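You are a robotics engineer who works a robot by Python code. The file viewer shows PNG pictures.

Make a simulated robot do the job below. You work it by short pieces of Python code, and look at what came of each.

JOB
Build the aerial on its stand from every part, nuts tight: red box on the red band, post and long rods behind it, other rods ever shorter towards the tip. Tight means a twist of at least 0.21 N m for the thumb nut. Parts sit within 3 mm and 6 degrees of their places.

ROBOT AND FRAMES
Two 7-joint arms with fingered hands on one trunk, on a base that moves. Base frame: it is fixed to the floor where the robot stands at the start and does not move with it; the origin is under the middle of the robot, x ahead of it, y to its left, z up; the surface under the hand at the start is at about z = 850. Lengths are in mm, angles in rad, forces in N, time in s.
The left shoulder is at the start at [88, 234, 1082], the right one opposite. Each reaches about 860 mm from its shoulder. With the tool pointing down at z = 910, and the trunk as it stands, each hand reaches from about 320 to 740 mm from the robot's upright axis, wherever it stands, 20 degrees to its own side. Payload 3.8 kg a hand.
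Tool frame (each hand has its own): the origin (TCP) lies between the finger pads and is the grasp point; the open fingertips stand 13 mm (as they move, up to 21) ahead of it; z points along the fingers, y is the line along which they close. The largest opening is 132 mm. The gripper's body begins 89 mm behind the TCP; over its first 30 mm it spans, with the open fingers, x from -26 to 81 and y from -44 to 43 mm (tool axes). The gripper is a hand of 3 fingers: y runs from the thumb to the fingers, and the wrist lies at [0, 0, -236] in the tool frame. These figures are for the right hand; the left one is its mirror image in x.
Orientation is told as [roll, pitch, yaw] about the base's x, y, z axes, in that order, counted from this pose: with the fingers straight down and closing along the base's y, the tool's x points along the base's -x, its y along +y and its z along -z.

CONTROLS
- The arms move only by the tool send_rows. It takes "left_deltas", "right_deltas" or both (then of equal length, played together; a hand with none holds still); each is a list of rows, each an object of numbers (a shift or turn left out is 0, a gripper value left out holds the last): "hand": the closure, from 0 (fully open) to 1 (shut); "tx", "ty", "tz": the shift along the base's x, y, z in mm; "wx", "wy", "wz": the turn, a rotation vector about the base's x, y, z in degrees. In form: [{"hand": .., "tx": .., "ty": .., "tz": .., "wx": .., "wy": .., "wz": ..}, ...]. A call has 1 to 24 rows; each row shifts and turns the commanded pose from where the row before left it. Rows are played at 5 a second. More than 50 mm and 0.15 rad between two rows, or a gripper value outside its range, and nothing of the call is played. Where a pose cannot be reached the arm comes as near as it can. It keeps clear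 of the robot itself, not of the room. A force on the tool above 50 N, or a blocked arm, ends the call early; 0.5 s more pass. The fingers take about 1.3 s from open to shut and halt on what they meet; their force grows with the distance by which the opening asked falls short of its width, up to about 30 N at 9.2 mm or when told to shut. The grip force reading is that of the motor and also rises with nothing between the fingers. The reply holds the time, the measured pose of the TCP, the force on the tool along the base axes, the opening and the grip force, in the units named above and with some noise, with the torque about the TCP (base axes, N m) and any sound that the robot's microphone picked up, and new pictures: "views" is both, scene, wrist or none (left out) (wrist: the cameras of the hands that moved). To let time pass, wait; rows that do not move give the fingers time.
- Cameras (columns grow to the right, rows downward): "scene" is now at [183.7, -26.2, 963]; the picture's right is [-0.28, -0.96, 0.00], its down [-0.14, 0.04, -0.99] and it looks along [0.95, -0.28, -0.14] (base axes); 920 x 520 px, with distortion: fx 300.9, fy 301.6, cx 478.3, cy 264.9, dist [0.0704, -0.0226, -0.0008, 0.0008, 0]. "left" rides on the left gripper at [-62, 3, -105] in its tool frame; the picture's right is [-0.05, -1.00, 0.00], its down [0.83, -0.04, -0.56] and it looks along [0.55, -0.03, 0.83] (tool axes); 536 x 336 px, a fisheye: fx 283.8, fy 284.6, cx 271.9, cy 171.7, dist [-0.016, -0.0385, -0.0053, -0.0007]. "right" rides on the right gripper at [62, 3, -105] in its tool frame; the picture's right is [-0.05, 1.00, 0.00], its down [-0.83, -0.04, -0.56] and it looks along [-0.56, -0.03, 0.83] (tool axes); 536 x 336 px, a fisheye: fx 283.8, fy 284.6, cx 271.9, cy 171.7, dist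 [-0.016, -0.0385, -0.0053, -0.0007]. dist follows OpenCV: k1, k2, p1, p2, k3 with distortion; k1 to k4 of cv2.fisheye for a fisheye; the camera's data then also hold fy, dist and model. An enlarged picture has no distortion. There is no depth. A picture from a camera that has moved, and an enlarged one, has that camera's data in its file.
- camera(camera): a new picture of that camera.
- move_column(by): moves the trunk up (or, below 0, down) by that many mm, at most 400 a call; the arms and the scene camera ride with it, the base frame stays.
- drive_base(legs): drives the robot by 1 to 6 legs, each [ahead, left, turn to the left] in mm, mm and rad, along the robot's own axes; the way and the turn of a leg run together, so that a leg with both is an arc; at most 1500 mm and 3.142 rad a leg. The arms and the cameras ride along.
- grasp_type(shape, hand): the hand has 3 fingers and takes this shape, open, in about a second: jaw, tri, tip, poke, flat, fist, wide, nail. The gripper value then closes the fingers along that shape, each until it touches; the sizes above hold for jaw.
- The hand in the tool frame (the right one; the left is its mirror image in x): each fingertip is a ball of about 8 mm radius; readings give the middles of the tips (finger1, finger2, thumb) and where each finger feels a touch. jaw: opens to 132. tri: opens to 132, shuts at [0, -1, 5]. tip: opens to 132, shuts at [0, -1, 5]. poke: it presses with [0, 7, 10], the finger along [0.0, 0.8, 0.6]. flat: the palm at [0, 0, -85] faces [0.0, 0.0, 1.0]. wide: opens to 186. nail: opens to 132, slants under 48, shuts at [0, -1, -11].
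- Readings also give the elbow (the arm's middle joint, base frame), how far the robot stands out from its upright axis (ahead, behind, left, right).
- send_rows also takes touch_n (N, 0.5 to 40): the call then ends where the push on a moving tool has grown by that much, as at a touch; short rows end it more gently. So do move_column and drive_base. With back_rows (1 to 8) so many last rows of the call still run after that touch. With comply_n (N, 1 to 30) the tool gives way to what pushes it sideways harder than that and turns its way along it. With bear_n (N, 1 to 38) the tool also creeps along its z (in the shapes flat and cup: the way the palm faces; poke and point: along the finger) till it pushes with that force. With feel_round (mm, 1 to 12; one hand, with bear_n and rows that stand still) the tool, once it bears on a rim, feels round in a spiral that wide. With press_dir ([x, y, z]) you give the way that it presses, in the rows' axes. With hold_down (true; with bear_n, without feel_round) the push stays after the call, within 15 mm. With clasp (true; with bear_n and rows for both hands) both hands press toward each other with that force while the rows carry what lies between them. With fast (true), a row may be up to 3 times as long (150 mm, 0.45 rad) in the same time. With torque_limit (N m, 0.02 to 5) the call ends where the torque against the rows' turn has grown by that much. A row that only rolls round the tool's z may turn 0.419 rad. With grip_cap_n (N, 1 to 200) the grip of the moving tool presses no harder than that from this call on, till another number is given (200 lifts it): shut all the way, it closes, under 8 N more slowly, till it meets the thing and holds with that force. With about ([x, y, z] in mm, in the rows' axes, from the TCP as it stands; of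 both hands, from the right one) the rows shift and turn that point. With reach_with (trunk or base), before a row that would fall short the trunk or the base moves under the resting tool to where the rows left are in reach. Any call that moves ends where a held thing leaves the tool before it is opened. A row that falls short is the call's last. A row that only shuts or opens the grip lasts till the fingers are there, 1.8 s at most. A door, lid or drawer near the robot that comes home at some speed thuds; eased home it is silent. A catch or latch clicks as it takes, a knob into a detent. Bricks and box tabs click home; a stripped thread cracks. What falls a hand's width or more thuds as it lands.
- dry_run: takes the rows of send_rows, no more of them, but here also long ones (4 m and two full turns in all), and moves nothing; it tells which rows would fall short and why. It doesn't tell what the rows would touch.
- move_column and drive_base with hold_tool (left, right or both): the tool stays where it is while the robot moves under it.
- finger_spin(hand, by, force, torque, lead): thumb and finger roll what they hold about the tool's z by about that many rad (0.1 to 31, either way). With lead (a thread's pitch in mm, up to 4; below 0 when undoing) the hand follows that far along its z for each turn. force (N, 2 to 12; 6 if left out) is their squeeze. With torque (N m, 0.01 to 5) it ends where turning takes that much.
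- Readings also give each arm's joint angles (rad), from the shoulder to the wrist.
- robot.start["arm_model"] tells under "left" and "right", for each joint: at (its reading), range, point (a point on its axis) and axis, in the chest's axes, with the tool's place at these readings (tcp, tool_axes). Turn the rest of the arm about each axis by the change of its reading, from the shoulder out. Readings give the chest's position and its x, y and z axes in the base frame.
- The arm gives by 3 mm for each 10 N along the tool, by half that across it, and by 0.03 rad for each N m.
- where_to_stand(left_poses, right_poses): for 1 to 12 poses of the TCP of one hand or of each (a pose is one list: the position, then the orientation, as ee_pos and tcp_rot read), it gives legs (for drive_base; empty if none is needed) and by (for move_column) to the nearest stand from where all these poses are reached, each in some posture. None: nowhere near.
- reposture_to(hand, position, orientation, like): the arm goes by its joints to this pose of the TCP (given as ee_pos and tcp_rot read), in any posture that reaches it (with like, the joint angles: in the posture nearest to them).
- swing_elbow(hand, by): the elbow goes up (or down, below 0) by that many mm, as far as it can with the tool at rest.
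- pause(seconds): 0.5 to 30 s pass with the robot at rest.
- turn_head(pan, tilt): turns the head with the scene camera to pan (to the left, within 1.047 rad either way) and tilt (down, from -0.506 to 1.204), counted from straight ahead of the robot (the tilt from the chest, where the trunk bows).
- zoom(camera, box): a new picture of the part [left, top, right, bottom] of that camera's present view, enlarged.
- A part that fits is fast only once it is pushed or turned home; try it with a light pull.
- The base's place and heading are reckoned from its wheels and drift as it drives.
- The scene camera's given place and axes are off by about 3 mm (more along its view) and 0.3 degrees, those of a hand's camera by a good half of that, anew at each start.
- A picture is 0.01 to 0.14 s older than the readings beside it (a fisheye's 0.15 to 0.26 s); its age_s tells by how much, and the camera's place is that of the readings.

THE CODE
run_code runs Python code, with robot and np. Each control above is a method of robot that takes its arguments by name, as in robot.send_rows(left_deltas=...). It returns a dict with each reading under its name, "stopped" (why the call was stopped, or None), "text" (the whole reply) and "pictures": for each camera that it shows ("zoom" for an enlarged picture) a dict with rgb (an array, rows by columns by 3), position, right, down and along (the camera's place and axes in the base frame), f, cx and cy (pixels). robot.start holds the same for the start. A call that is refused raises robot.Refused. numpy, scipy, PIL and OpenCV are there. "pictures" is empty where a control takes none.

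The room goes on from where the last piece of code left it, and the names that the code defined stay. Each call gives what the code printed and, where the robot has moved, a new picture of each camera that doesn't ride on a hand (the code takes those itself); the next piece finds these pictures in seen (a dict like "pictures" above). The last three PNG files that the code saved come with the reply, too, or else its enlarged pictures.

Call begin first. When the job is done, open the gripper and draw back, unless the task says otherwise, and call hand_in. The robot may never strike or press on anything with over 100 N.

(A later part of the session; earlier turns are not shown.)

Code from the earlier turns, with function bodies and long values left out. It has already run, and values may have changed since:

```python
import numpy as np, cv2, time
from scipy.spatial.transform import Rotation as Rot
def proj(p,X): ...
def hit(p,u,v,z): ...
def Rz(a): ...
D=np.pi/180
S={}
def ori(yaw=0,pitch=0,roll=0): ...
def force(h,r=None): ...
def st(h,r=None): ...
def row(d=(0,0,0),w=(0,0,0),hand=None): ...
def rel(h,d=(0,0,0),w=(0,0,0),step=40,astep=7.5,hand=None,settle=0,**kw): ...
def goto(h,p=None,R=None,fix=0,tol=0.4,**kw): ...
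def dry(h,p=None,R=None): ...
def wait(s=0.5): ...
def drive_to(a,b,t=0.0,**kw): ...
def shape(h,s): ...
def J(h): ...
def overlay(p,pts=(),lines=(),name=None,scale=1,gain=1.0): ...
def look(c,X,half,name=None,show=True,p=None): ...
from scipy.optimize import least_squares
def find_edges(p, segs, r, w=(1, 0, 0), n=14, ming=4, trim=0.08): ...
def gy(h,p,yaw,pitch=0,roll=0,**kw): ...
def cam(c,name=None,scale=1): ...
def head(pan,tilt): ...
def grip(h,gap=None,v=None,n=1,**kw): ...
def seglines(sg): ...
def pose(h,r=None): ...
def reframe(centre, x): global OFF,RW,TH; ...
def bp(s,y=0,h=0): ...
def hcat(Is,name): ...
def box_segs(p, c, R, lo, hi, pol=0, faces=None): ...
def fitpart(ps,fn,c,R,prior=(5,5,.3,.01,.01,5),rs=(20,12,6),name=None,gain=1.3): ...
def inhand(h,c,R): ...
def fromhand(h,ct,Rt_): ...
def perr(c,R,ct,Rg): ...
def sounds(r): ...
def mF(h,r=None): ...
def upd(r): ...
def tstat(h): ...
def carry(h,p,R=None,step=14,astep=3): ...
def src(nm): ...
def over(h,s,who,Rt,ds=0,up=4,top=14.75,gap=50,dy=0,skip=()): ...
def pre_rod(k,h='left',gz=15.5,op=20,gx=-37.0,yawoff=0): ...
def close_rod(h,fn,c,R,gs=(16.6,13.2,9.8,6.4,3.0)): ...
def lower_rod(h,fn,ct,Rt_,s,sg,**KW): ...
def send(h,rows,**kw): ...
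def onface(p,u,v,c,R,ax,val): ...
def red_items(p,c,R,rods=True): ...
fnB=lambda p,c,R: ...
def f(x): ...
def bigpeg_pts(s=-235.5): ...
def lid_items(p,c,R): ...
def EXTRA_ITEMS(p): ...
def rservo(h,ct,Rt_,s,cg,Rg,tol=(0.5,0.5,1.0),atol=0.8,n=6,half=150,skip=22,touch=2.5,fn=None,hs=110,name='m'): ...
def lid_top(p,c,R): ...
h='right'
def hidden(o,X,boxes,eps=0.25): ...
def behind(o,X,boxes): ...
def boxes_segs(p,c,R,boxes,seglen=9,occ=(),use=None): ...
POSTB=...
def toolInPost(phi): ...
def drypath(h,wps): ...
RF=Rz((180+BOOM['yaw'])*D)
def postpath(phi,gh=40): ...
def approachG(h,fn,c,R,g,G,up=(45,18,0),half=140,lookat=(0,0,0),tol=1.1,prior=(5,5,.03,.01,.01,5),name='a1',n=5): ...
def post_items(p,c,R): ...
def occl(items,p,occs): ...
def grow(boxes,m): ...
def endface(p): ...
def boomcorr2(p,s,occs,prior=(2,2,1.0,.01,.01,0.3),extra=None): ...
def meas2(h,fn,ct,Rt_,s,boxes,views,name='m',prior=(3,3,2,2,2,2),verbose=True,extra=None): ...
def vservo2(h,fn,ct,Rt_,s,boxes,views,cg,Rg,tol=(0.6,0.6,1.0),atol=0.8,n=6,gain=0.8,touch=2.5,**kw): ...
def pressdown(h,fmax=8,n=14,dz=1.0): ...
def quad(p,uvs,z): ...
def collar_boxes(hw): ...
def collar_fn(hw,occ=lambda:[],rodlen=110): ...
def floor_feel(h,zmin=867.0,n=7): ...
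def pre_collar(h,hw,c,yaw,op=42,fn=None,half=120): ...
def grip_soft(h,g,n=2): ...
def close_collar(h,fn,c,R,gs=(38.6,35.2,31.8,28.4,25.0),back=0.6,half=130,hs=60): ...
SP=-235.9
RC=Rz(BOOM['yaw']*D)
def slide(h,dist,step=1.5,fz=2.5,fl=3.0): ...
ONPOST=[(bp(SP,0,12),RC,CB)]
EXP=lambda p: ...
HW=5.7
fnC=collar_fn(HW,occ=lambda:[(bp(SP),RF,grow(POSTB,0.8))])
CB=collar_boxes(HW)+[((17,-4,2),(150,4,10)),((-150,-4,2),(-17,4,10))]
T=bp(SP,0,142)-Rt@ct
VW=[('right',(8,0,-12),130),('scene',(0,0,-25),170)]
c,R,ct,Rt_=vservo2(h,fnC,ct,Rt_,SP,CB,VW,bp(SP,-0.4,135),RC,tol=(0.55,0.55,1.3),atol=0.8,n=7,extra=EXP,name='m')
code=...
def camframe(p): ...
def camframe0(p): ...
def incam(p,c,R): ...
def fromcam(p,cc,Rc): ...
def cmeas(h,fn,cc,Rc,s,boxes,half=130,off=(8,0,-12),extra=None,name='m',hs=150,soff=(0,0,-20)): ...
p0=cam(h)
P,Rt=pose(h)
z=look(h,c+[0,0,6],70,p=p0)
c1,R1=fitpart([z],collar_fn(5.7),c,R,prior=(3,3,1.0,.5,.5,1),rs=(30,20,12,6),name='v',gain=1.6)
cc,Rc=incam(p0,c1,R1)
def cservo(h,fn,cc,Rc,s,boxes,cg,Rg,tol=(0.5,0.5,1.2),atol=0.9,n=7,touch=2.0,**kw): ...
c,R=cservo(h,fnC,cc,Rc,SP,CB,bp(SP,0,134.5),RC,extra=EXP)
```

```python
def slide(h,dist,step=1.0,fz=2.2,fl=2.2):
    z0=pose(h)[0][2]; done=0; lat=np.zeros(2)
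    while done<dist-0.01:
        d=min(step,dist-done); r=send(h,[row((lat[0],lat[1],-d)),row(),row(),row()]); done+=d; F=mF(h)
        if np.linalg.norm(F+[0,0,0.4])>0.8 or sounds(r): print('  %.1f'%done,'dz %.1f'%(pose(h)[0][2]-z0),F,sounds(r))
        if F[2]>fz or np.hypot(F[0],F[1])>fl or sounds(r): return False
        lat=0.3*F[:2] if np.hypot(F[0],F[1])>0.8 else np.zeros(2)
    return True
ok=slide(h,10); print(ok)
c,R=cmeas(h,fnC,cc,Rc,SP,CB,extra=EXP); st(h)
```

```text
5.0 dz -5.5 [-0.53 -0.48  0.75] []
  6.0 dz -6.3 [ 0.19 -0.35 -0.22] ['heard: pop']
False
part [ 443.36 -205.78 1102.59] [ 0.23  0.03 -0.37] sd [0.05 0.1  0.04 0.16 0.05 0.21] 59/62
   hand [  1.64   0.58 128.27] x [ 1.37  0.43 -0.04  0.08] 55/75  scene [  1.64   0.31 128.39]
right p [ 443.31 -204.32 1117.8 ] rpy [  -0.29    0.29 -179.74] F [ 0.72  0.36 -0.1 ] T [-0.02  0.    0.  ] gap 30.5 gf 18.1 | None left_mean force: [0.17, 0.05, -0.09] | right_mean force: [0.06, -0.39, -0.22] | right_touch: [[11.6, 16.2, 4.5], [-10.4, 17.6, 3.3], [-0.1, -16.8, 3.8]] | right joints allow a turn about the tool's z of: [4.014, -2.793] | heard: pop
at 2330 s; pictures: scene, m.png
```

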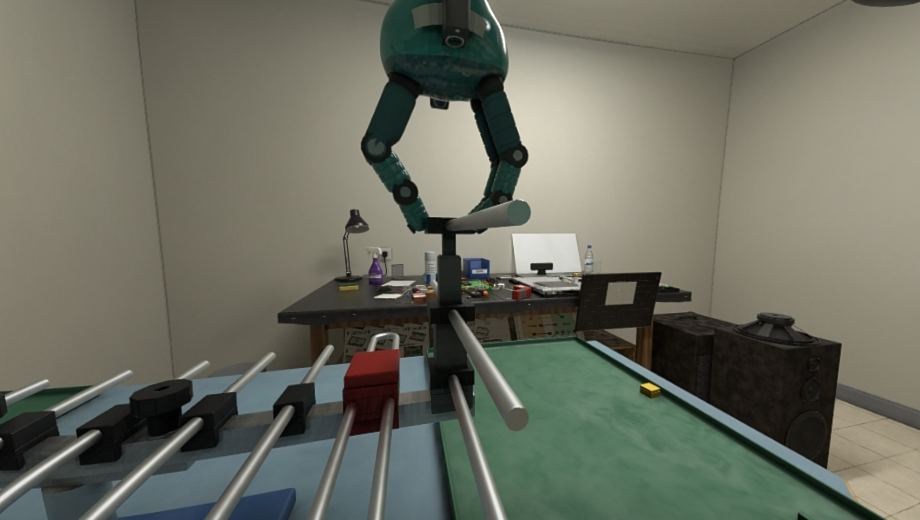

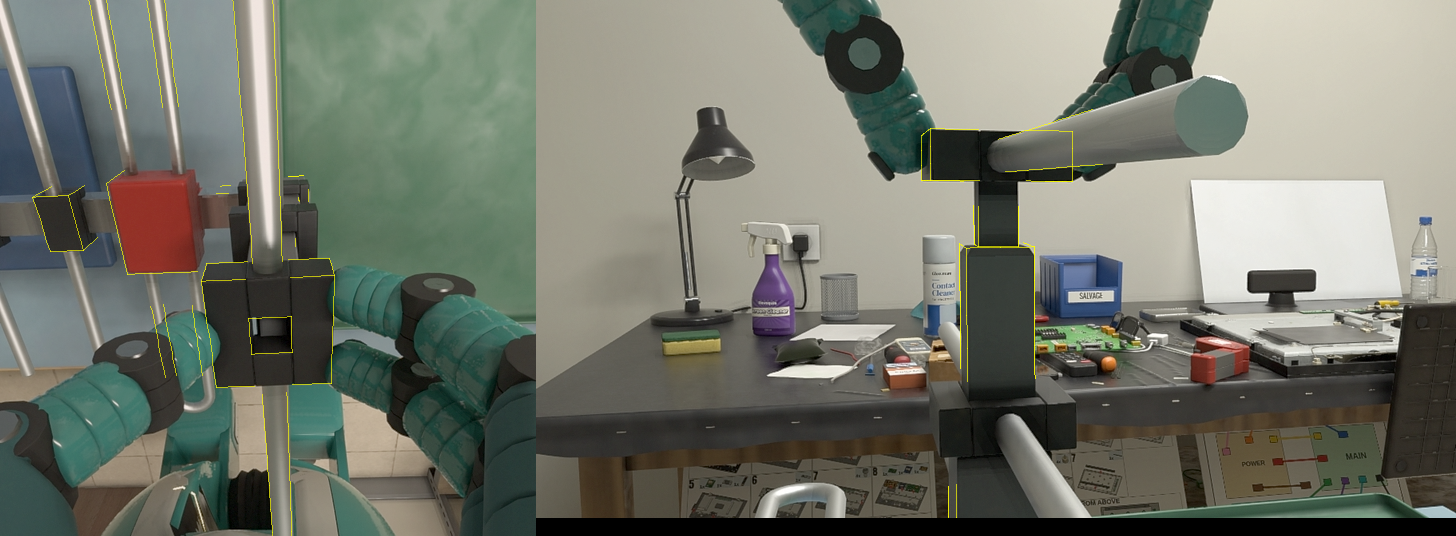

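```python
rel(h,(-1.0,-0.3,0),settle=2)
ok=slide(h,14); print(ok)
c,R=cmeas(h,fnC,cc,Rc,SP,CB,extra=EXP,soff=(0,0,-10))
if c[2]-bp(SP)[2]<117:
    if abs(c[0]-bp(SP)[0])>0.8: rel(h,((bp(SP)[0]-c[0])*0.6,0,0),settle=2)
    snap=pressdown(h,6.5,14,dz=0.7); print(snap)
    c,R=cmeas(h,fnC,cc,Rc,SP,CB,extra=EXP,soff=(0,0,-10)); st(h)
```

```text
True
part [ 441.84 -205.95 1088.84] [ 1.03 -0.35 -0.71] sd [0.05 0.13 0.1  0.38 0.13 0.28] 43/44
   hand [  0.12   0.26 116.35] x [1.33 1.35 0.12 0.49] 60/71  scene [  0.12   0.13 114.64]
6 F [-0.01  0.31  2.28] [] [[11.5, 16.8, 5.3], [-12.3, 16.8, 5.0], [-0.2, -17.4, 4.0]]
7 F [-0.17 -0.59  4.02] ['heard: snap'] [[12.2, 16.9, 4.6], [-11.6, 17.5, 5.4], [-0.3, -16.9, 3.9]]
True
part [ 440.77 -206.25 1085.59] [ 0.82  0.18 -0.62] sd [0.05 0.12 0.1  0.46 0.12 0.26] 43/47
   hand [ -0.95   0.02 111.56] x [0.27 0.3  0.08 0.23] 60/87  scene [ -0.95  -0.16 111.39]
right p [ 439.95 -203.81 1100.7 ] rpy [  -0.17    0.29 -179.74] F [-0.41 -0.04  5.2 ] T [-0.    0.01  0.02] gap 30.3 gf 17.1 | None left_mean force: [0.05, 0.28, 0.07] | right_mean force: [-0.36, -0.5, 4.02] | right_touch: [[12.2, 16.9, 4.6], [-11.6, 17.5, 5.4], [-0.3, -16.9, 3.9]] | right joints allow a turn about the tool's z of: [4.014, -2.793] | heard: snap
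at 2351 s; pictures: scene, m.png
```

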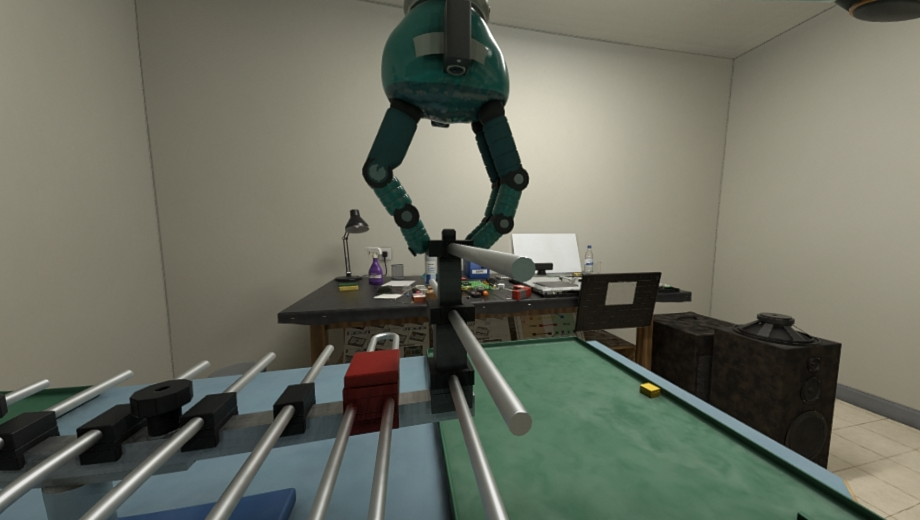

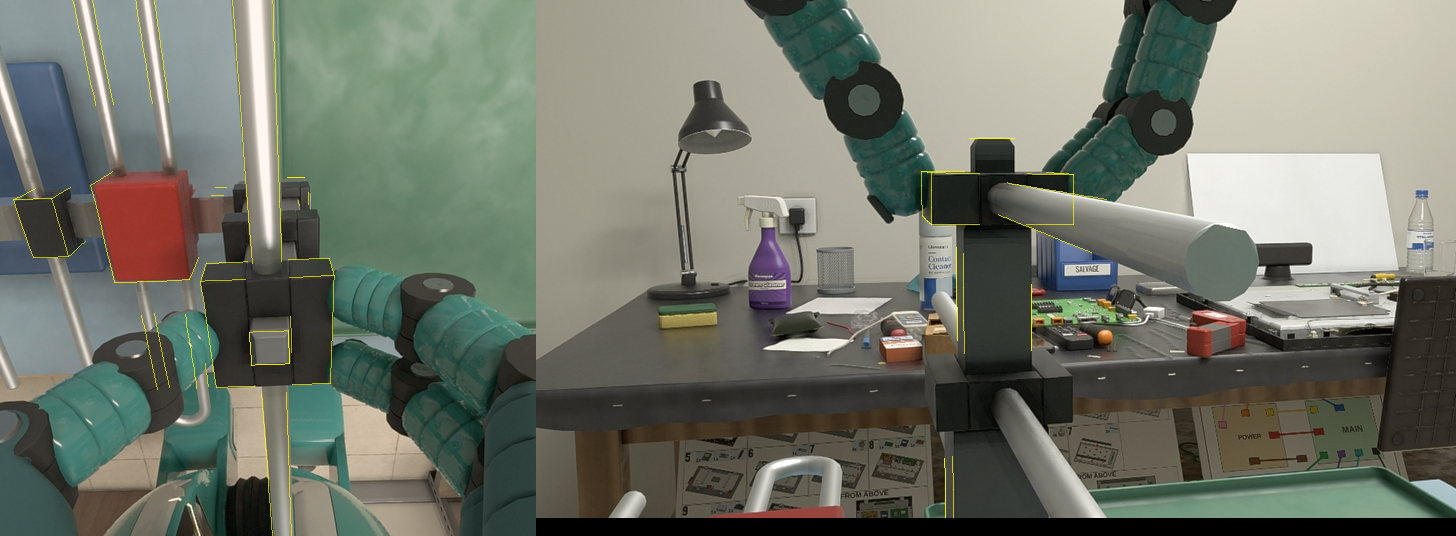

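```python
if '_upd0' not in globals():
    _upd0=upd
    def upd(r):
        r=_upd0(r); so=sounds(r) if 'text' in r else []
        if so: print('   >>>',r.get('time_s'),so)
        return r
for g in (28,31.6,35.2,44): r=grip_soft(h,g,n=2)
r=rel(h,(0,0,40),step=6,touch_n=2.5); print(r.get('stopped')); st(h)
ONPOST.append((bp(SP,0,112),RC,CB))
wait(0.5); overlay(look('scene',bp(SP,0,70),190),gain=1.5,name='v')
goto(h,[480,-380,1140],ori(180),step=20); print(dry(h,[587,-540,868],ori(188)))
goto(h,[555,-520,1000],ori(180),step=25); goto(h,[562,-538,940],ori(188),step=25); head(-0.6,0.5); wait(0.6)
CX=np.array([586,-541,859.]); PC=[look(h,CX,45),look('scene',CX,28)]
hcat([overlay(p,gain=1.2) for p in PC],'w')
```

```text
None
right p [ 440.42 -205.76 1138.7 ] rpy [  -0.17    0.23 -179.74] F [-0.47 -0.48  0.4 ] T [-0.01  0.01  0.  ] gap 44.1 gf 0.1 | None right joints allow a turn about the tool's z of: [4.014, -2.793]
every row is in reach
right fingertips at the last pose, as now bent (base frame): [[375.0, -739.0, 864.0], [352.0, -735.0, 864.0], [376.0, -676.0, 865.0]]
at 2366 s; pictures: scene, v.png, w.png
```

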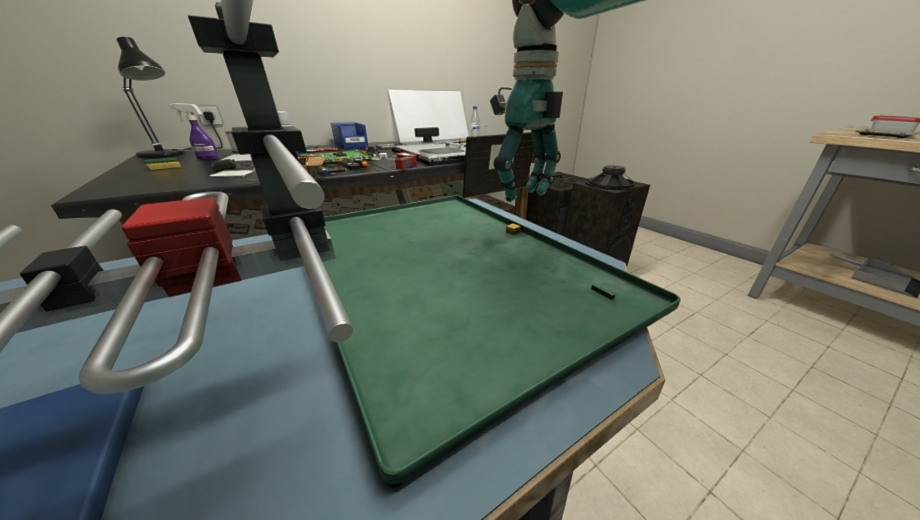

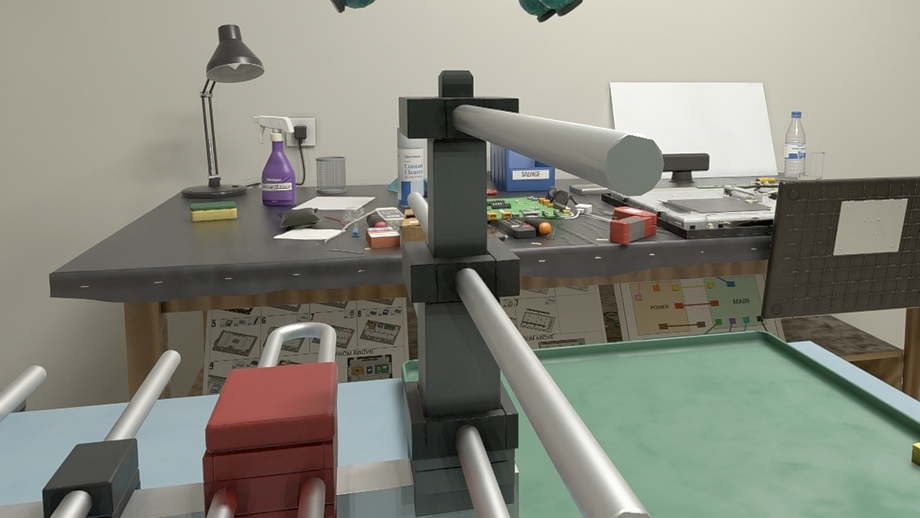

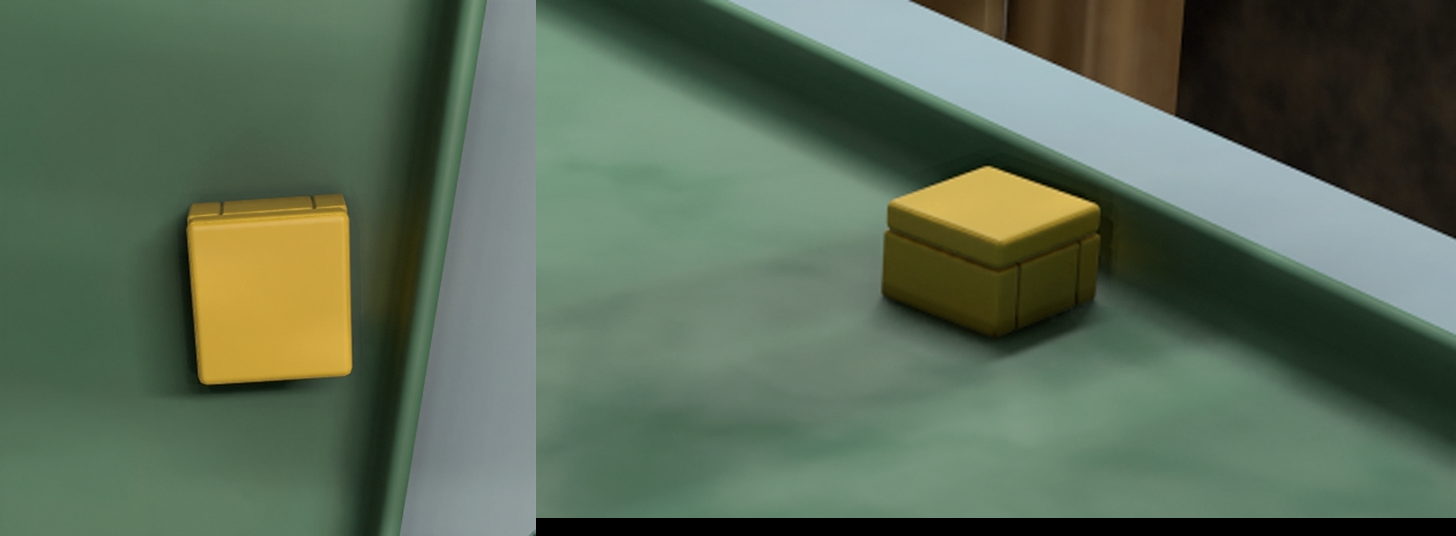

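```python
CAPB=[((-9.65,-9.65,0),(9.65,9.65,12))]
def cap_items(p,c,R):
    return [(p,[(a,b,cc_,1) for a,b,cc_,k in box_segs(p,np.array(c,float),R,(-9.55,-9.55,0.1),(9.55,9.55,11.85),pol=1) if k],10,(1.2,0,-1.2))]
c,R=fitpart([PC[0]],cap_items,[586,-541,853.4],Rz(8*D),prior=(5,5,.05,.01,.01,5),rs=(40,25,12,6))
fitpart([PC[1]],cap_items,c,R,prior=(5,5,.05,.01,.01,5),rs=(40,25,12,6))
print('wall inner/outer',hit(PC[0],408,380,863),hit(PC[0],428,380,863),hit(PC[0],440,200,863))
G=ori(270); grip(h,28); gy(h,[575,-530,960],235); gy(h,c+[0,0,80],278); print(J(h))
out=approachG(h,cap_items,c,R,np.array([0,0,19.0]),G,up=(35,14,0),half=100,lookat=(0,0,6),tol=1.0); st(h)
overlay(look('scene',CX,40),gain=1.4,name='w')
```

```text
part [ 586.56 -541.57  853.42] [-0.   -0.    8.86] sd [0.03 0.03 0.05 0.01 0.01 0.25] 40/51
part [ 587.96 -541.63  853.42] [-0.   -0.   12.74] sd [0.13 0.12 0.05 0.01 0.01 0.6 ] 26/36
wall inner/outer [ 577.64 -560.07  863.  ] [ 577.86 -562.63  863.  ] [ 599.1  -560.73  863.  ]
[ 1.43  1.08 -1.26  1.04 -1.51  1.49 -3.01]
Traceback (most recent call last):
  File "code208", line 8, in <module>
    out=approachG(h,cap_items,c,R,np.array([0,0,19.0]),G,up=(35,14,0),half=100,lookat=(0,0,6),tol=1.0); st(h)
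Halt: short | right hand out of reach, approached as far as the arm can: row 2 (row 2: joint 7 at its end (1 is at the shoulder); short by 5.0 mm and 0.0 rad) | right joints allow a turn about the tool's z of: [5.934, 0.0]
at 2371 s; pictures: scene
```

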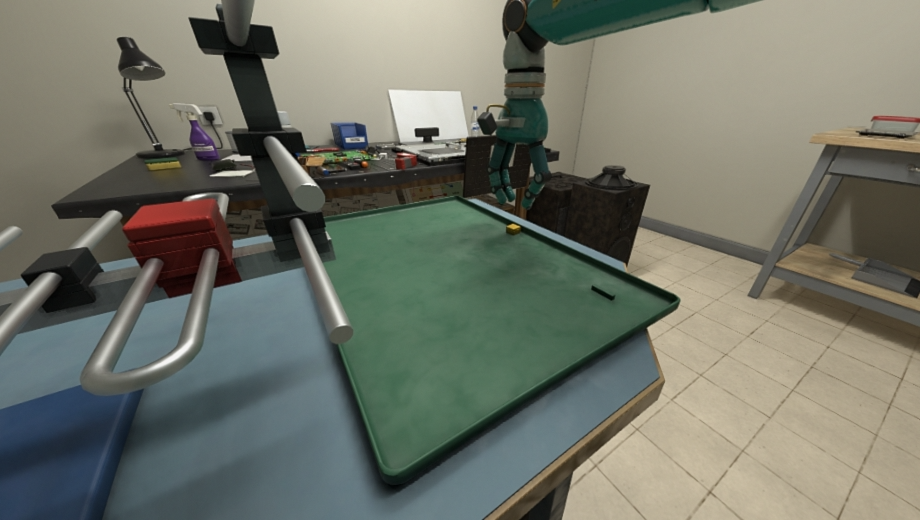

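```python
rel(h,(0,0,0),(0,0,-15)); rel(h,(-30,40,60),step=20); head(0,0.35)
drive_to(12,-250,0); st(h); st('left'); wait(0.6)
p=look('scene',bp(-190,0,50),280)
q,x,sd,ni,n,it=boomcorr2(p,SP,[(bp(SP),RF,POSTB)]+ONPOST,prior=(8,8,1,.01,.01,1),extra=EXP); print(x,sd,ni,n)
overlay(q,lines=[l for i in it for l in seglines(i[1])],name='v')
reframe(bp(SP),[x[0],x[1],0,0,0,x[5]*0.5]); head(-0.55,0.5)
gy(h,c+[0,0,90],270); print(J(h)); print(dry(h,c+[0,0,15],ori(280)))
```

```text
base [  13.72 -248.75    0.  ] None 
right p [ 553.14 -602.83  978.1 ] rpy [ -0.23  -0.23 -97.51] F [-0.21 -0.6   0.9 ] T [ 0.03  0.   -0.03] gap 29.0 gf 0.1 | None 
left p [ 355.33   55.71 1110.4 ] rpy [-0.06 -0.11 -0.22] F [-0.15 -0.48 -0.4 ] T [-0.01 -0.01 -0.01] gap 131.9 gf 0.0 | None 
[-0.41 -1.55  0.01 -0.    0.    0.09] [0.2  0.07 0.07 0.01 0.01 0.05] 217 248
[ 1.46  0.98 -1.22  1.19 -1.56  1.54 -2.62]
every row is in reach
right fingertips at the last pose, as now bent (base frame): [[396.0, -703.0, 861.0], [392.0, -726.0, 861.0], [350.0, -707.0, 862.0]]
at 2380 s; pictures: scene, v.png
```

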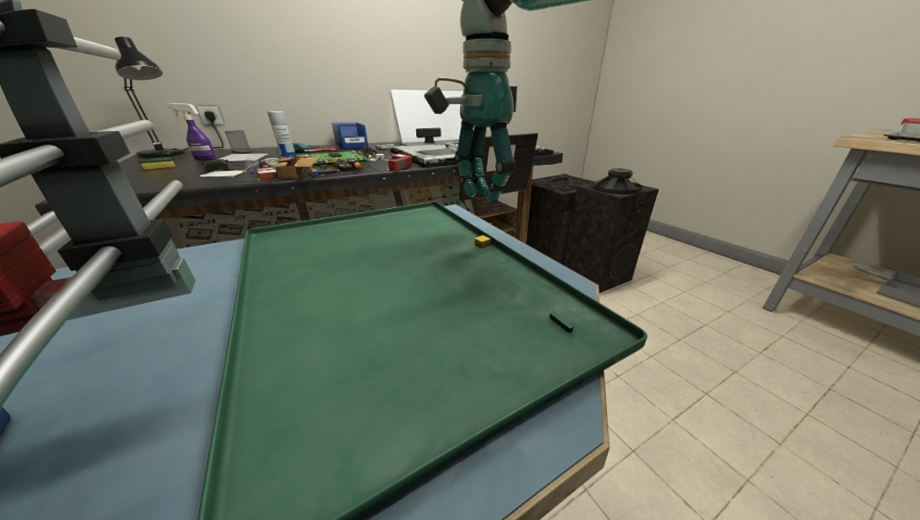

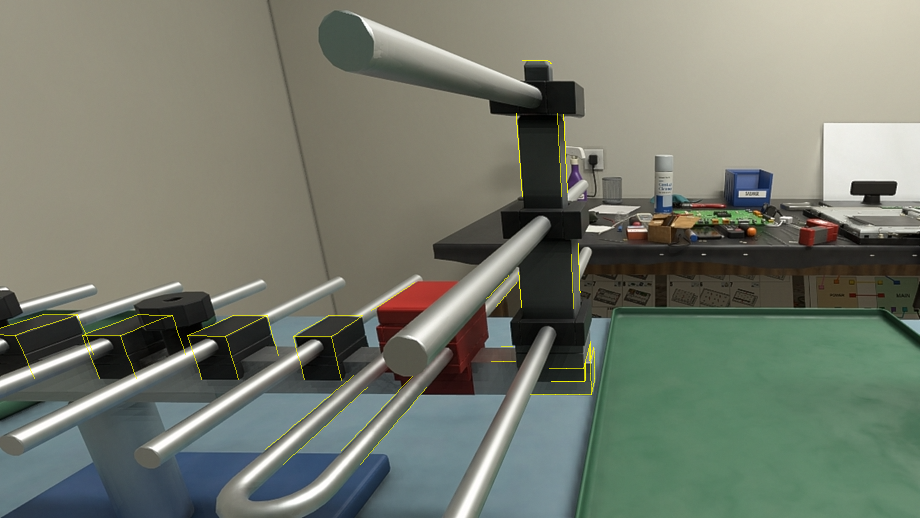

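```python
out=approachG(h,cap_items,c,R,np.array([0,0.5,19.0]),G,up=(35,14,0),half=100,lookat=(0,0,6),tol=1.0); st(h); print(J(h))
overlay(look('scene',CX,40),gain=1.4,name='w')
```

```text
part [ 586.01 -541.65  853.42] [-0.   -0.    8.17] sd [0.07 0.07 0.03 0.01 0.01 0.51] 38/53
 err [-2.61  0.6   2.22] [-0.07  0.1  -0.61]
part [ 586.09 -543.63  853.43] [-0.   -0.    8.27] sd [0.05 0.07 0.03 0.01 0.01 0.4 ] 30/40
 err [ 0.52 -2.84  1.13] [ 0.07 -0.05 -0.22]
part [ 586.09 -540.99  853.44] [-0.    0.    8.38] sd [0.05 0.06 0.03 0.01 0.01 0.36] 36/50
 err [-0.42  1.58 -1.96] [-0.01  0.06  0.51]
part [ 584.94 -541.05  853.45] [-0.    0.    8.42] sd [0.05 0.06 0.03 0.01 0.01 0.38] 40/50
 err [-0.32  1.86  0.75] [-0.02  0.11 -0.07]
part [ 586.06 -541.13  853.45] [0.   0.   8.26] sd [0.04 0.06 0.03 0.01 0.01 0.28] 53/60
 err [ 0.74  0.48 -0.05] [-0.02  0.11 -0.12]
right p [ 585.26 -541.12  872.5 ] rpy [  0.11   0.   -81.62] F [-0.89  0.11  0.6 ] T [ 0.01 -0.02  0.  ] gap 28.6 gf 0.0 | None left_mean force: [-0.04, 0.1, -0.11] | right_mean force: [-0.17, -0.03, 0.12]
[ 1.36  0.91 -1.25  1.14 -1.61  1.42 -2.79]
at 2388 s; pictures: scene, a1.png, w.png
```

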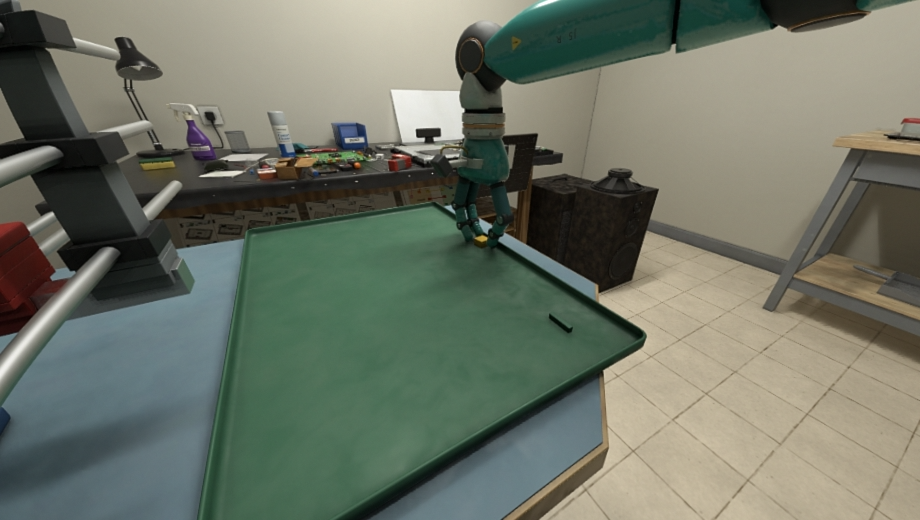

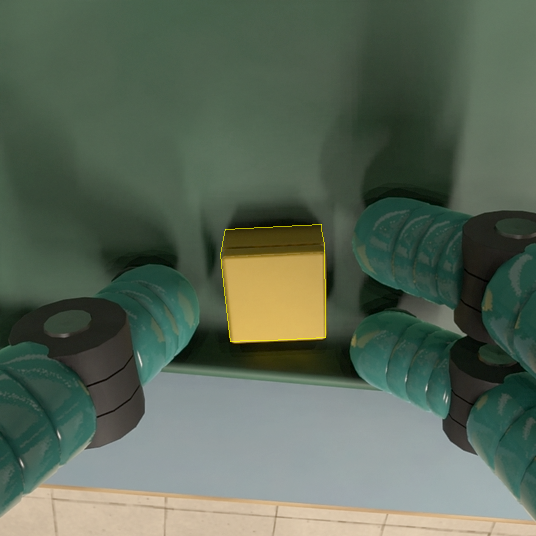

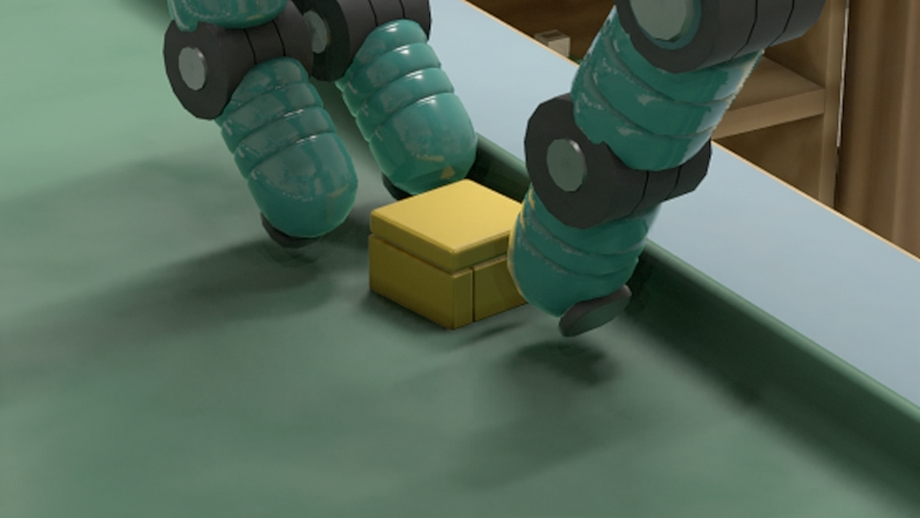

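```python
floor_feel(h,n=8); send(h,[row((0,0,0.8)),row(),row()])
wait(0.5); z=look(h,out[0]+[0,0,6],100); c,R=fitpart([z],cap_items,*out,prior=(5,5,.03,.01,.01,5),rs=(16,10,6)); ct,Rt_=inhand(h,c,R); print(ct,mF(h))
for g in (24.6,21.2,17.8,14.4,11.0): grip_soft(h,g,n=2); tstat(h)
print(mF(h)); rel(h,(0,0,20),step=3); wait(0.7); tstat(h); st(h)
c,R=fromhand(h,ct,Rt_); p0=cam(h); z=look(h,c+[0,0,6],70,p=p0); z2=look('scene',c+[0,0,6],35)
c,R=fitpart([z],cap_items,c,R,prior=(3,3,2,2,2,3),rs=(24,16,10,6)); ct,Rt_=inhand(h,c,R); print(ct,Rot.from_matrix(Rt_@G).as_rotvec()/D)
hcat([overlay(q,lines=[l for it in cap_items(q,c,R) for l in seglines(it[1])],gain=1.3) for q in (z,z2)],'v')
```

```text
feel [ 585.26 -541.12  872.4 ] [-0.15  0.05 -0.05] None
  feel [ 585.79 -540.83  870.4 ] [ 0.23 -0.12  0.1 ] None
  feel [ 587.08 -540.27  869.5 ] [0.08 0.12 0.  ] None
  feel [ 586.41 -541.99  868.5 ] [ 0.12  0.11 -0.24] None
  feel [ 586.41 -541.99  868.1 ] [ 0.13 -0.04  1.04] [[12.5, 21.9, 15.4], None, [0.3, -26.0, 14.0]]
part [ 586.47 -541.71  853.46] [0.   0.   8.59] sd [0.05 0.06 0.03 0.01 0.01 0.34] 31/44
[ 0.72 -0.12 15.04] [ 0.3   0.58 -0.07]
2394.4 24.1 0.0 None
2395.5 20.2 0.1 [None, [-19.0, 19.4, 5.9], None]
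2396.3 19.4 0.1 [None, [-19.0, 14.5, 5.9], None]
2397.6 15.9 2.5 [[9.5, 10.2, 5.4], [-18.2, 12.5, 4.6], [3.1, -9.1, 3.8]]
2398.9 12.5 4.5 [[8.7, 10.5, 4.7], [-15.5, 9.7, 5.5], [2.5, -7.5, 4.4]]
[0.12 1.71 0.3 ]
2401.5 12.7 3.5 [[9.0, 10.9, 4.8], [-4.9, 7.8, 4.4], [2.9, -7.6, 3.9]]
right p [ 585.34 -542.57  889.4 ] rpy [  0.11   0.11 -81.62] F [-0.3   0.85 -0.4 ] T [ 0.03 -0.01  0.  ] gap 12.7 gf 3.5 | None left_mean force: [0.3, -0.01, 0.07] | right_mean force: [-0.06, 0.15, -0.04] | right_touch: [[9.0, 10.9, 4.8], [-4.9, 7.8, 4.4], [2.9, -7.6, 3.9]]
part [ 583.05 -544.2   871.04] [ 0.21  0.21 11.46] sd [0.13 0.25 0.39 1.67 0.62 0.67] 23/24
[-1.31 -2.54 18.35] [ 0.34  0.1  -3.08]
at 2402 s; pictures: scene, v.png
```

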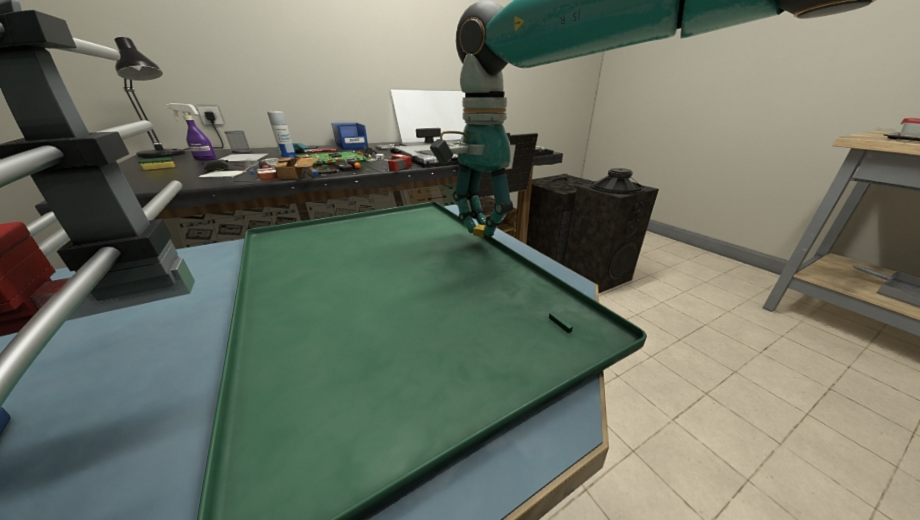

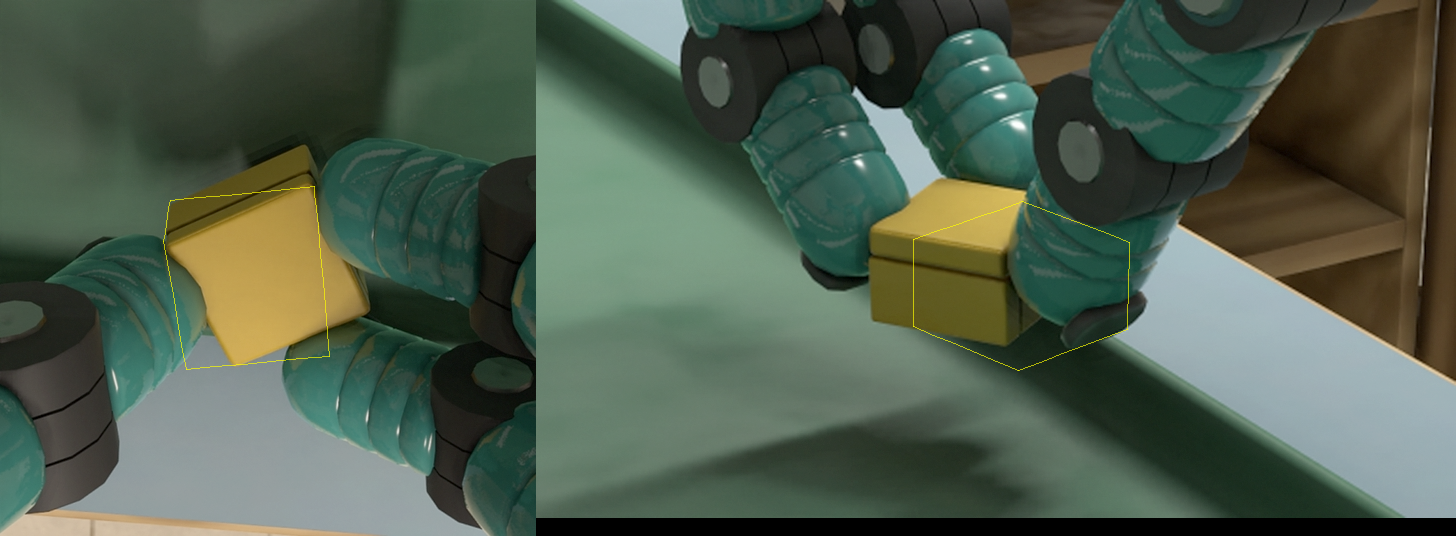

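```python
rel(h,(0,12,0),step=4); rel(h,(0,0,-12),step=4); tstat(h)
goto(h,[520,-440,877],ori(278.4-31),step=7,astep=2); tstat(h)
goto(h,[520,-440,871],step=3)
for i in range(8):
    r=send(h,[row((0,0,-0.8)),row(),row(),row()]); F=mF(h); print(pose(h)[0],F)
    if F[2]>0.6 or pose(h)[0][2]<867.5: break
for g in (15,19,23,30): grip_soft(h,g)
rel(h,(0,0,45),step=6); P=pose(h)[0]; grip(h,40); gy(h,[P[0]-20,P[1],935],180); head(-0.45,0.55); wait(0.6)
z=look(h,[P[0],P[1],860],60); overlay(z,name='v')
```

```text
2403.6 12.7 3.1 [[9.2, 9.6, 4.9], None, [3.2, -9.0, 4.6]]
2407.4 12.7 2.9 [[8.8, 10.1, 4.9], None, [2.9, -8.0, 3.5]]
[ 522.73 -439.88  872.6 ] [ 0.14  0.06 -0.15]
[ 521.5  -440.31  869.1 ] [-0.19  0.35  0.16]
[ 522.75 -441.15  869.1 ] [ 0.33 -0.09  0.12]
[ 523.36 -439.56  869.6 ] [-0.15 -0.65  0.46]
[ 523.35 -438.93  868.1 ] [-0.31 -0.35  1.71]
at 2424 s; pictures: scene, v.png
```

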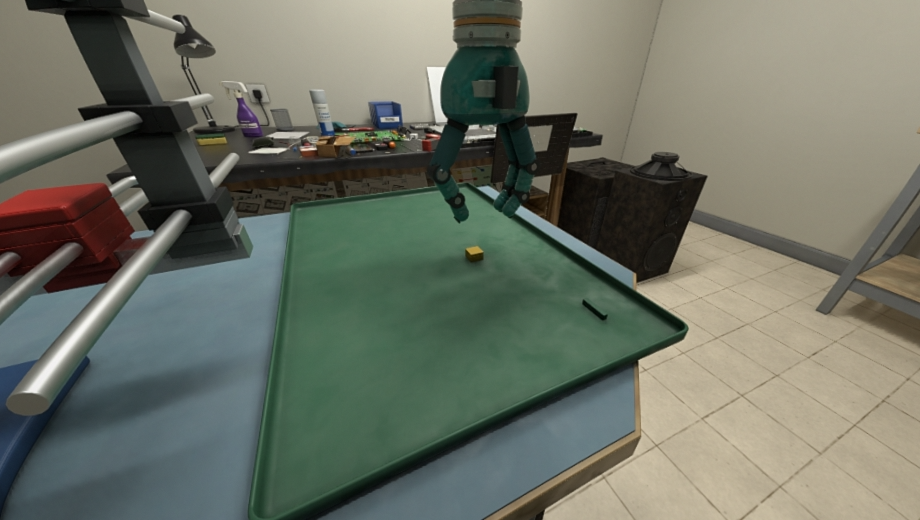

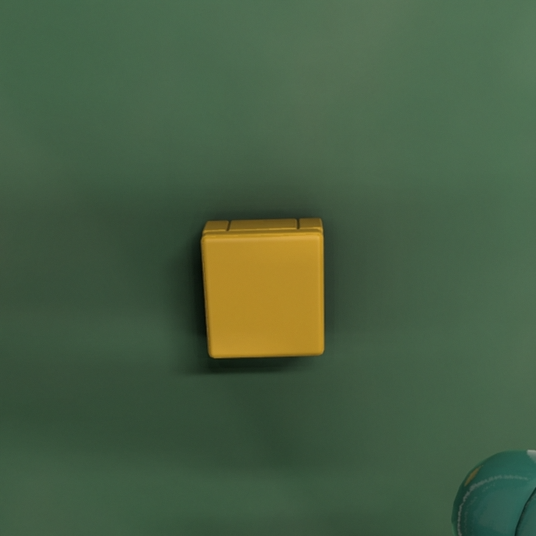

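```python
c,R=fitpart([z],cap_items,[523,-440,853.4],Rz(-1*D),prior=(5,5,.05,.01,.01,5),rs=(40,25,12,6)); cK,RK=c,R
Is=[]
for sh in ('tri','tip'):
    shape(h,sh)
    for g in (30,19,10):
        grip(h,g,n=3); print(sh,g,S[h+'_finger_gap'],S[h+'_fingertips'])
        if g==19: Is.append(overlay(look(h,pose(h)[0],110),gain=1.2))
hcat(Is,'v')
```

```text
part [ 523.52 -437.81  853.42] [ 0.   -0.   -1.41] sd [0.04 0.04 0.05 0.01 0.01 0.28] 40/56
tri 30 28.7 [[11.8, 23.4, 4.5], [-12.2, 22.9, 4.4], [-0.2, -24.1, 4.2]]
tri 19 19.3 [[12.3, 17.8, 4.8], [-12.2, 16.5, 5.0], [0.0, -18.5, 3.6]]
tri 10 9.4 [[12.8, 13.1, 5.6], [-12.1, 13.4, 5.0], [0.5, -14.5, 4.0]]
tip 30 30.1 [[12.2, 23.0, 5.1], [-12.0, 22.7, 5.3], [-0.5, -25.5, 4.2]]
tip 19 21.2 [[11.7, 16.3, 5.1], [-12.0, 17.9, 4.9], [0.3, -19.6, 4.7]]
tip 10 9.4 [[11.9, 13.1, 7.0], [-12.5, 13.0, 6.1], [-0.1, -13.7, 3.7]]
at 2436 s; pictures: scene, v.png
```

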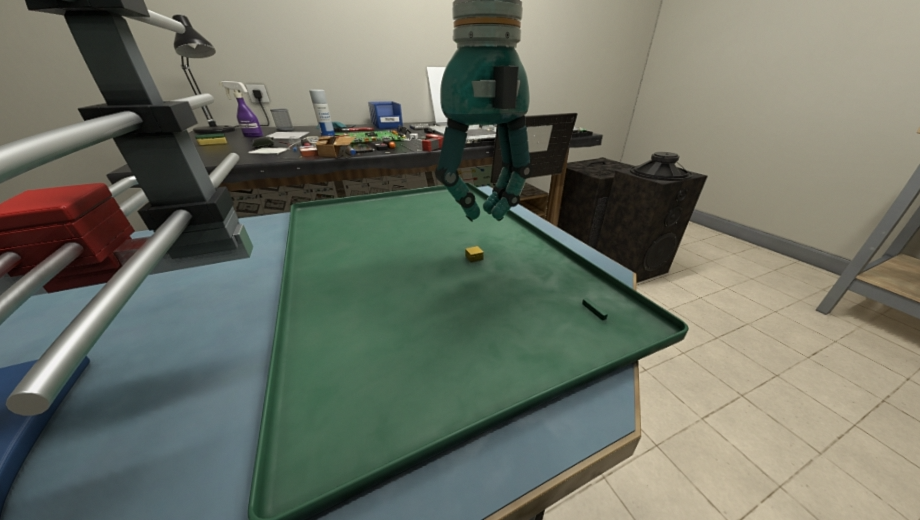

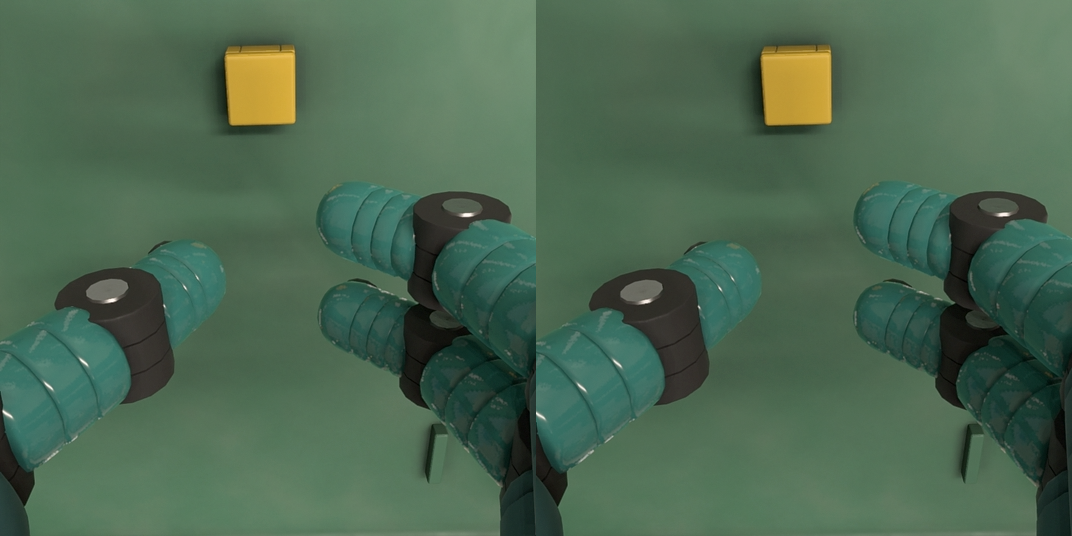

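```python
shape(h,'jaw'); grip(h,28,grip_cap_n=200); G=ori(180)
gy(h,cK+[0,0,70],178.6)
out=approachG(h,cap_items,cK,RK,np.array([0,0,17.5]),G,up=(35,14,0),half=100,lookat=(0,0,6),tol=0.9,n=6); st(h)
floor_feel(h,n=8); send(h,[row((0,0,0.7)),row(),row()]); wait(0.5)
def capchk(c,R):
    p0=cam(h); z=look(h,c+[0,0,6],80,p=p0); c,R=fitpart([z],cap_items,c,R,prior=(5,5,.03,.01,.01,5),rs=(16,10,6),name='v')
    o,M=camframe(p0); Rt=M@np.array([[-0.05,-0.83,-0.56],[1.0,-0.04,-0.03],[0,-0.56,0.83]]).T
    Rt=pose(h)[1]; P=o-Rt@np.array([62,3,-105]); print('cap in tool',Rt.T@(c-P),inhand(h,c,R)[0]); return c,R
c,R=capchk(*out); print(mF(h),S.get(h+'_touch'))
```

```text
part [ 524.14 -438.7   853.43] [ 0.  -0.  -1.8] sd [0.07 0.06 0.03 0.01 0.01 0.43] 56/60
 err [ 0.26 -1.87  0.63] [-0.11  0.29 -0.53]
part [ 524.22 -437.07  853.44] [ 0.   -0.   -2.07] sd [0.07 0.06 0.03 0.01 0.01 0.42] 41/55
 err [0.19 0.77 1.34] [-0.41 -0.22 -0.23]
part [ 525.17 -438.01  853.45] [ 0.   -0.   -1.69] sd [0.06 0.04 0.03 0.01 0.01 0.3 ] 50/60
 err [ 2.14 -1.2  -0.55] [0.35 0.16 0.61]
part [ 523.75 -437.61  853.46] [ 0.   -0.   -1.57] sd [0.06 0.06 0.03 0.01 0.01 0.38] 38/50
 err [0.06 0.46 1.76] [0.29 0.11 0.27]
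part [ 524.24 -437.73  853.47] [ 0.   -0.   -1.39] sd [0.06 0.05 0.03 0.01 0.01 0.37] 38/50
 err [ 0.24  0.01 -0.83] [0.29 0.11 0.45]
right p [ 523.99 -437.75  871.8 ] rpy [  0.29   0.11 178.16] F [ 0.89 -0.43  0.  ] T [-0.02 -0.01  0.02] gap 27.9 gf 0.1 | None left_mean force: [0.17, -0.15, -0.09] | right_mean force: [0.06, 0.24, 0.19]
  feel [ 525.87 -436.45  871.6 ] [ 0.09 -0.07 -0.05] None
  feel [ 526.1 -436.8  870.3] [0.07 0.04 0.19] None
  feel [ 525.68 -436.52  869.1 ] [0.17 0.23 0.3 ] None
  feel [ 526.13 -436.89  869.3 ] [-0.03  0.2  -0.24] None
  feel [ 526.1 -436.8  869.3] [-0.    0.37  0.18] None
  feel [ 525.46 -436.49  869.9 ] [-0.87  0.1   1.9 ] [[11.1, 20.6, 14.9], None, [-0.2, -25.4, 13.9]]
part [ 524.7  -437.39  853.48] [ 0.  -0.  -1.9] sd [0.05 0.04 0.03 0.01 0.01 0.28] 30/43
cap in tool [-3.84 -1.46 16.31] [-0.85 -0.2  15.12]
[ 0.17 -0.34  0.27] None
at 2454 s; pictures: scene, a1.png, v.png
```

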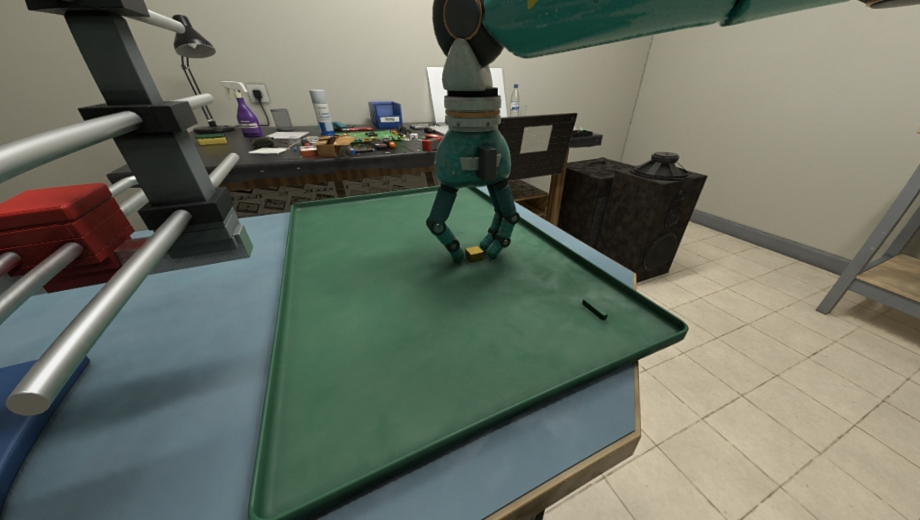

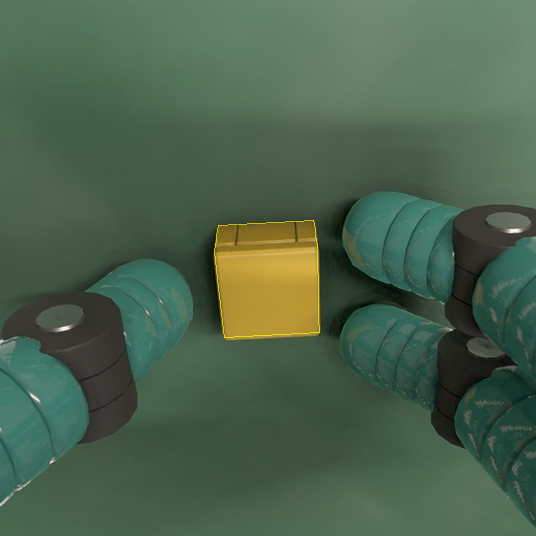

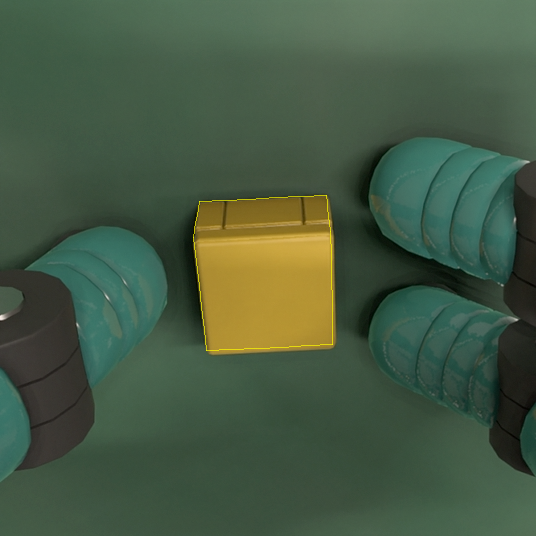

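```python
p0=cam(h); z=look(h,c+[0,0,6],80,p=p0); P,Rt=pose(h)
t=np.array(S[h+'_fingertips']); tips=P+(Rt@t.T).T
def ballfit(z,X):
    X=np.array(X,float); v=X-z['position']; v/=np.linalg.norm(v); u=np.cross(v,Rt[:,0]); u/=np.linalg.norm(u); w=np.cross(u,v)
    sg=np.sign((P-X)@u); th=np.linspace(-1.3,1.3,11); pts=[X+8.4*(sg*u*np.cos(a)+w*np.sin(a)) for a in th]
    segs=[(pts[i],pts[i+1],X,0) for i in range(10)]; d=np.zeros(2)
    for r_ in (22,10,5):
        E=find_edges(z,[(a+d[0]*u+d[1]*w,b+d[0]*u+d[1]*w,cc_+d[0]*u+d[1]*w,1) for a,b,cc_,_ in segs],r_,w=(-1,0,1.5),n=3)
        i=E[:,0].astype(int); A=np.array([s_[0] for s_ in segs]); B=np.array([s_[1] for s_ in segs]); X0=A[i]+(B[i]-A[i])*E[:,1:2]
        f=lambda d:((proj(z,X0+d[0]*u+d[1]*w)-E[:,2:4])*E[:,4:6]).sum(1)
        d=least_squares(f,d,loss='soft_l1').x
    Y=X+d[0]*u+d[1]*w; q=proj(z,Y); return hit(z,q[0],q[1],X[2]),[[a+d[0]*u+d[1]*w,b+d[0]*u+d[1]*w] for a,b,_,_ in segs]
B_=[ballfit(z,X) for X in tips]
c,R=fitpart([z],cap_items,c,R,prior=(5,5,.03,.01,.01,5),rs=(16,10,6))
for b,_ in B_: print(R.T@(b-c))
overlay(z,pts=[b for b,_ in B_],lines=[l for _,L in B_ for l in L],name='v'); print((R.T@(tips-c).T).T)
```

```text
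part [ 524.71 -437.67  853.49] [ 0.   -0.   -1.45] sd [0.05 0.04 0.03 0.01 0.01 0.26] 31/40
[ 13.51 -23.18  10.25]
[ -9.87 -23.07  10.5 ]
[ 2.23 22.8  11.09]
[[ 13.35 -22.26  10.25]
 [-11.55 -22.39  10.5 ]
 [  1.27  24.23  11.09]]
at 2454 s; pictures: v.png
```

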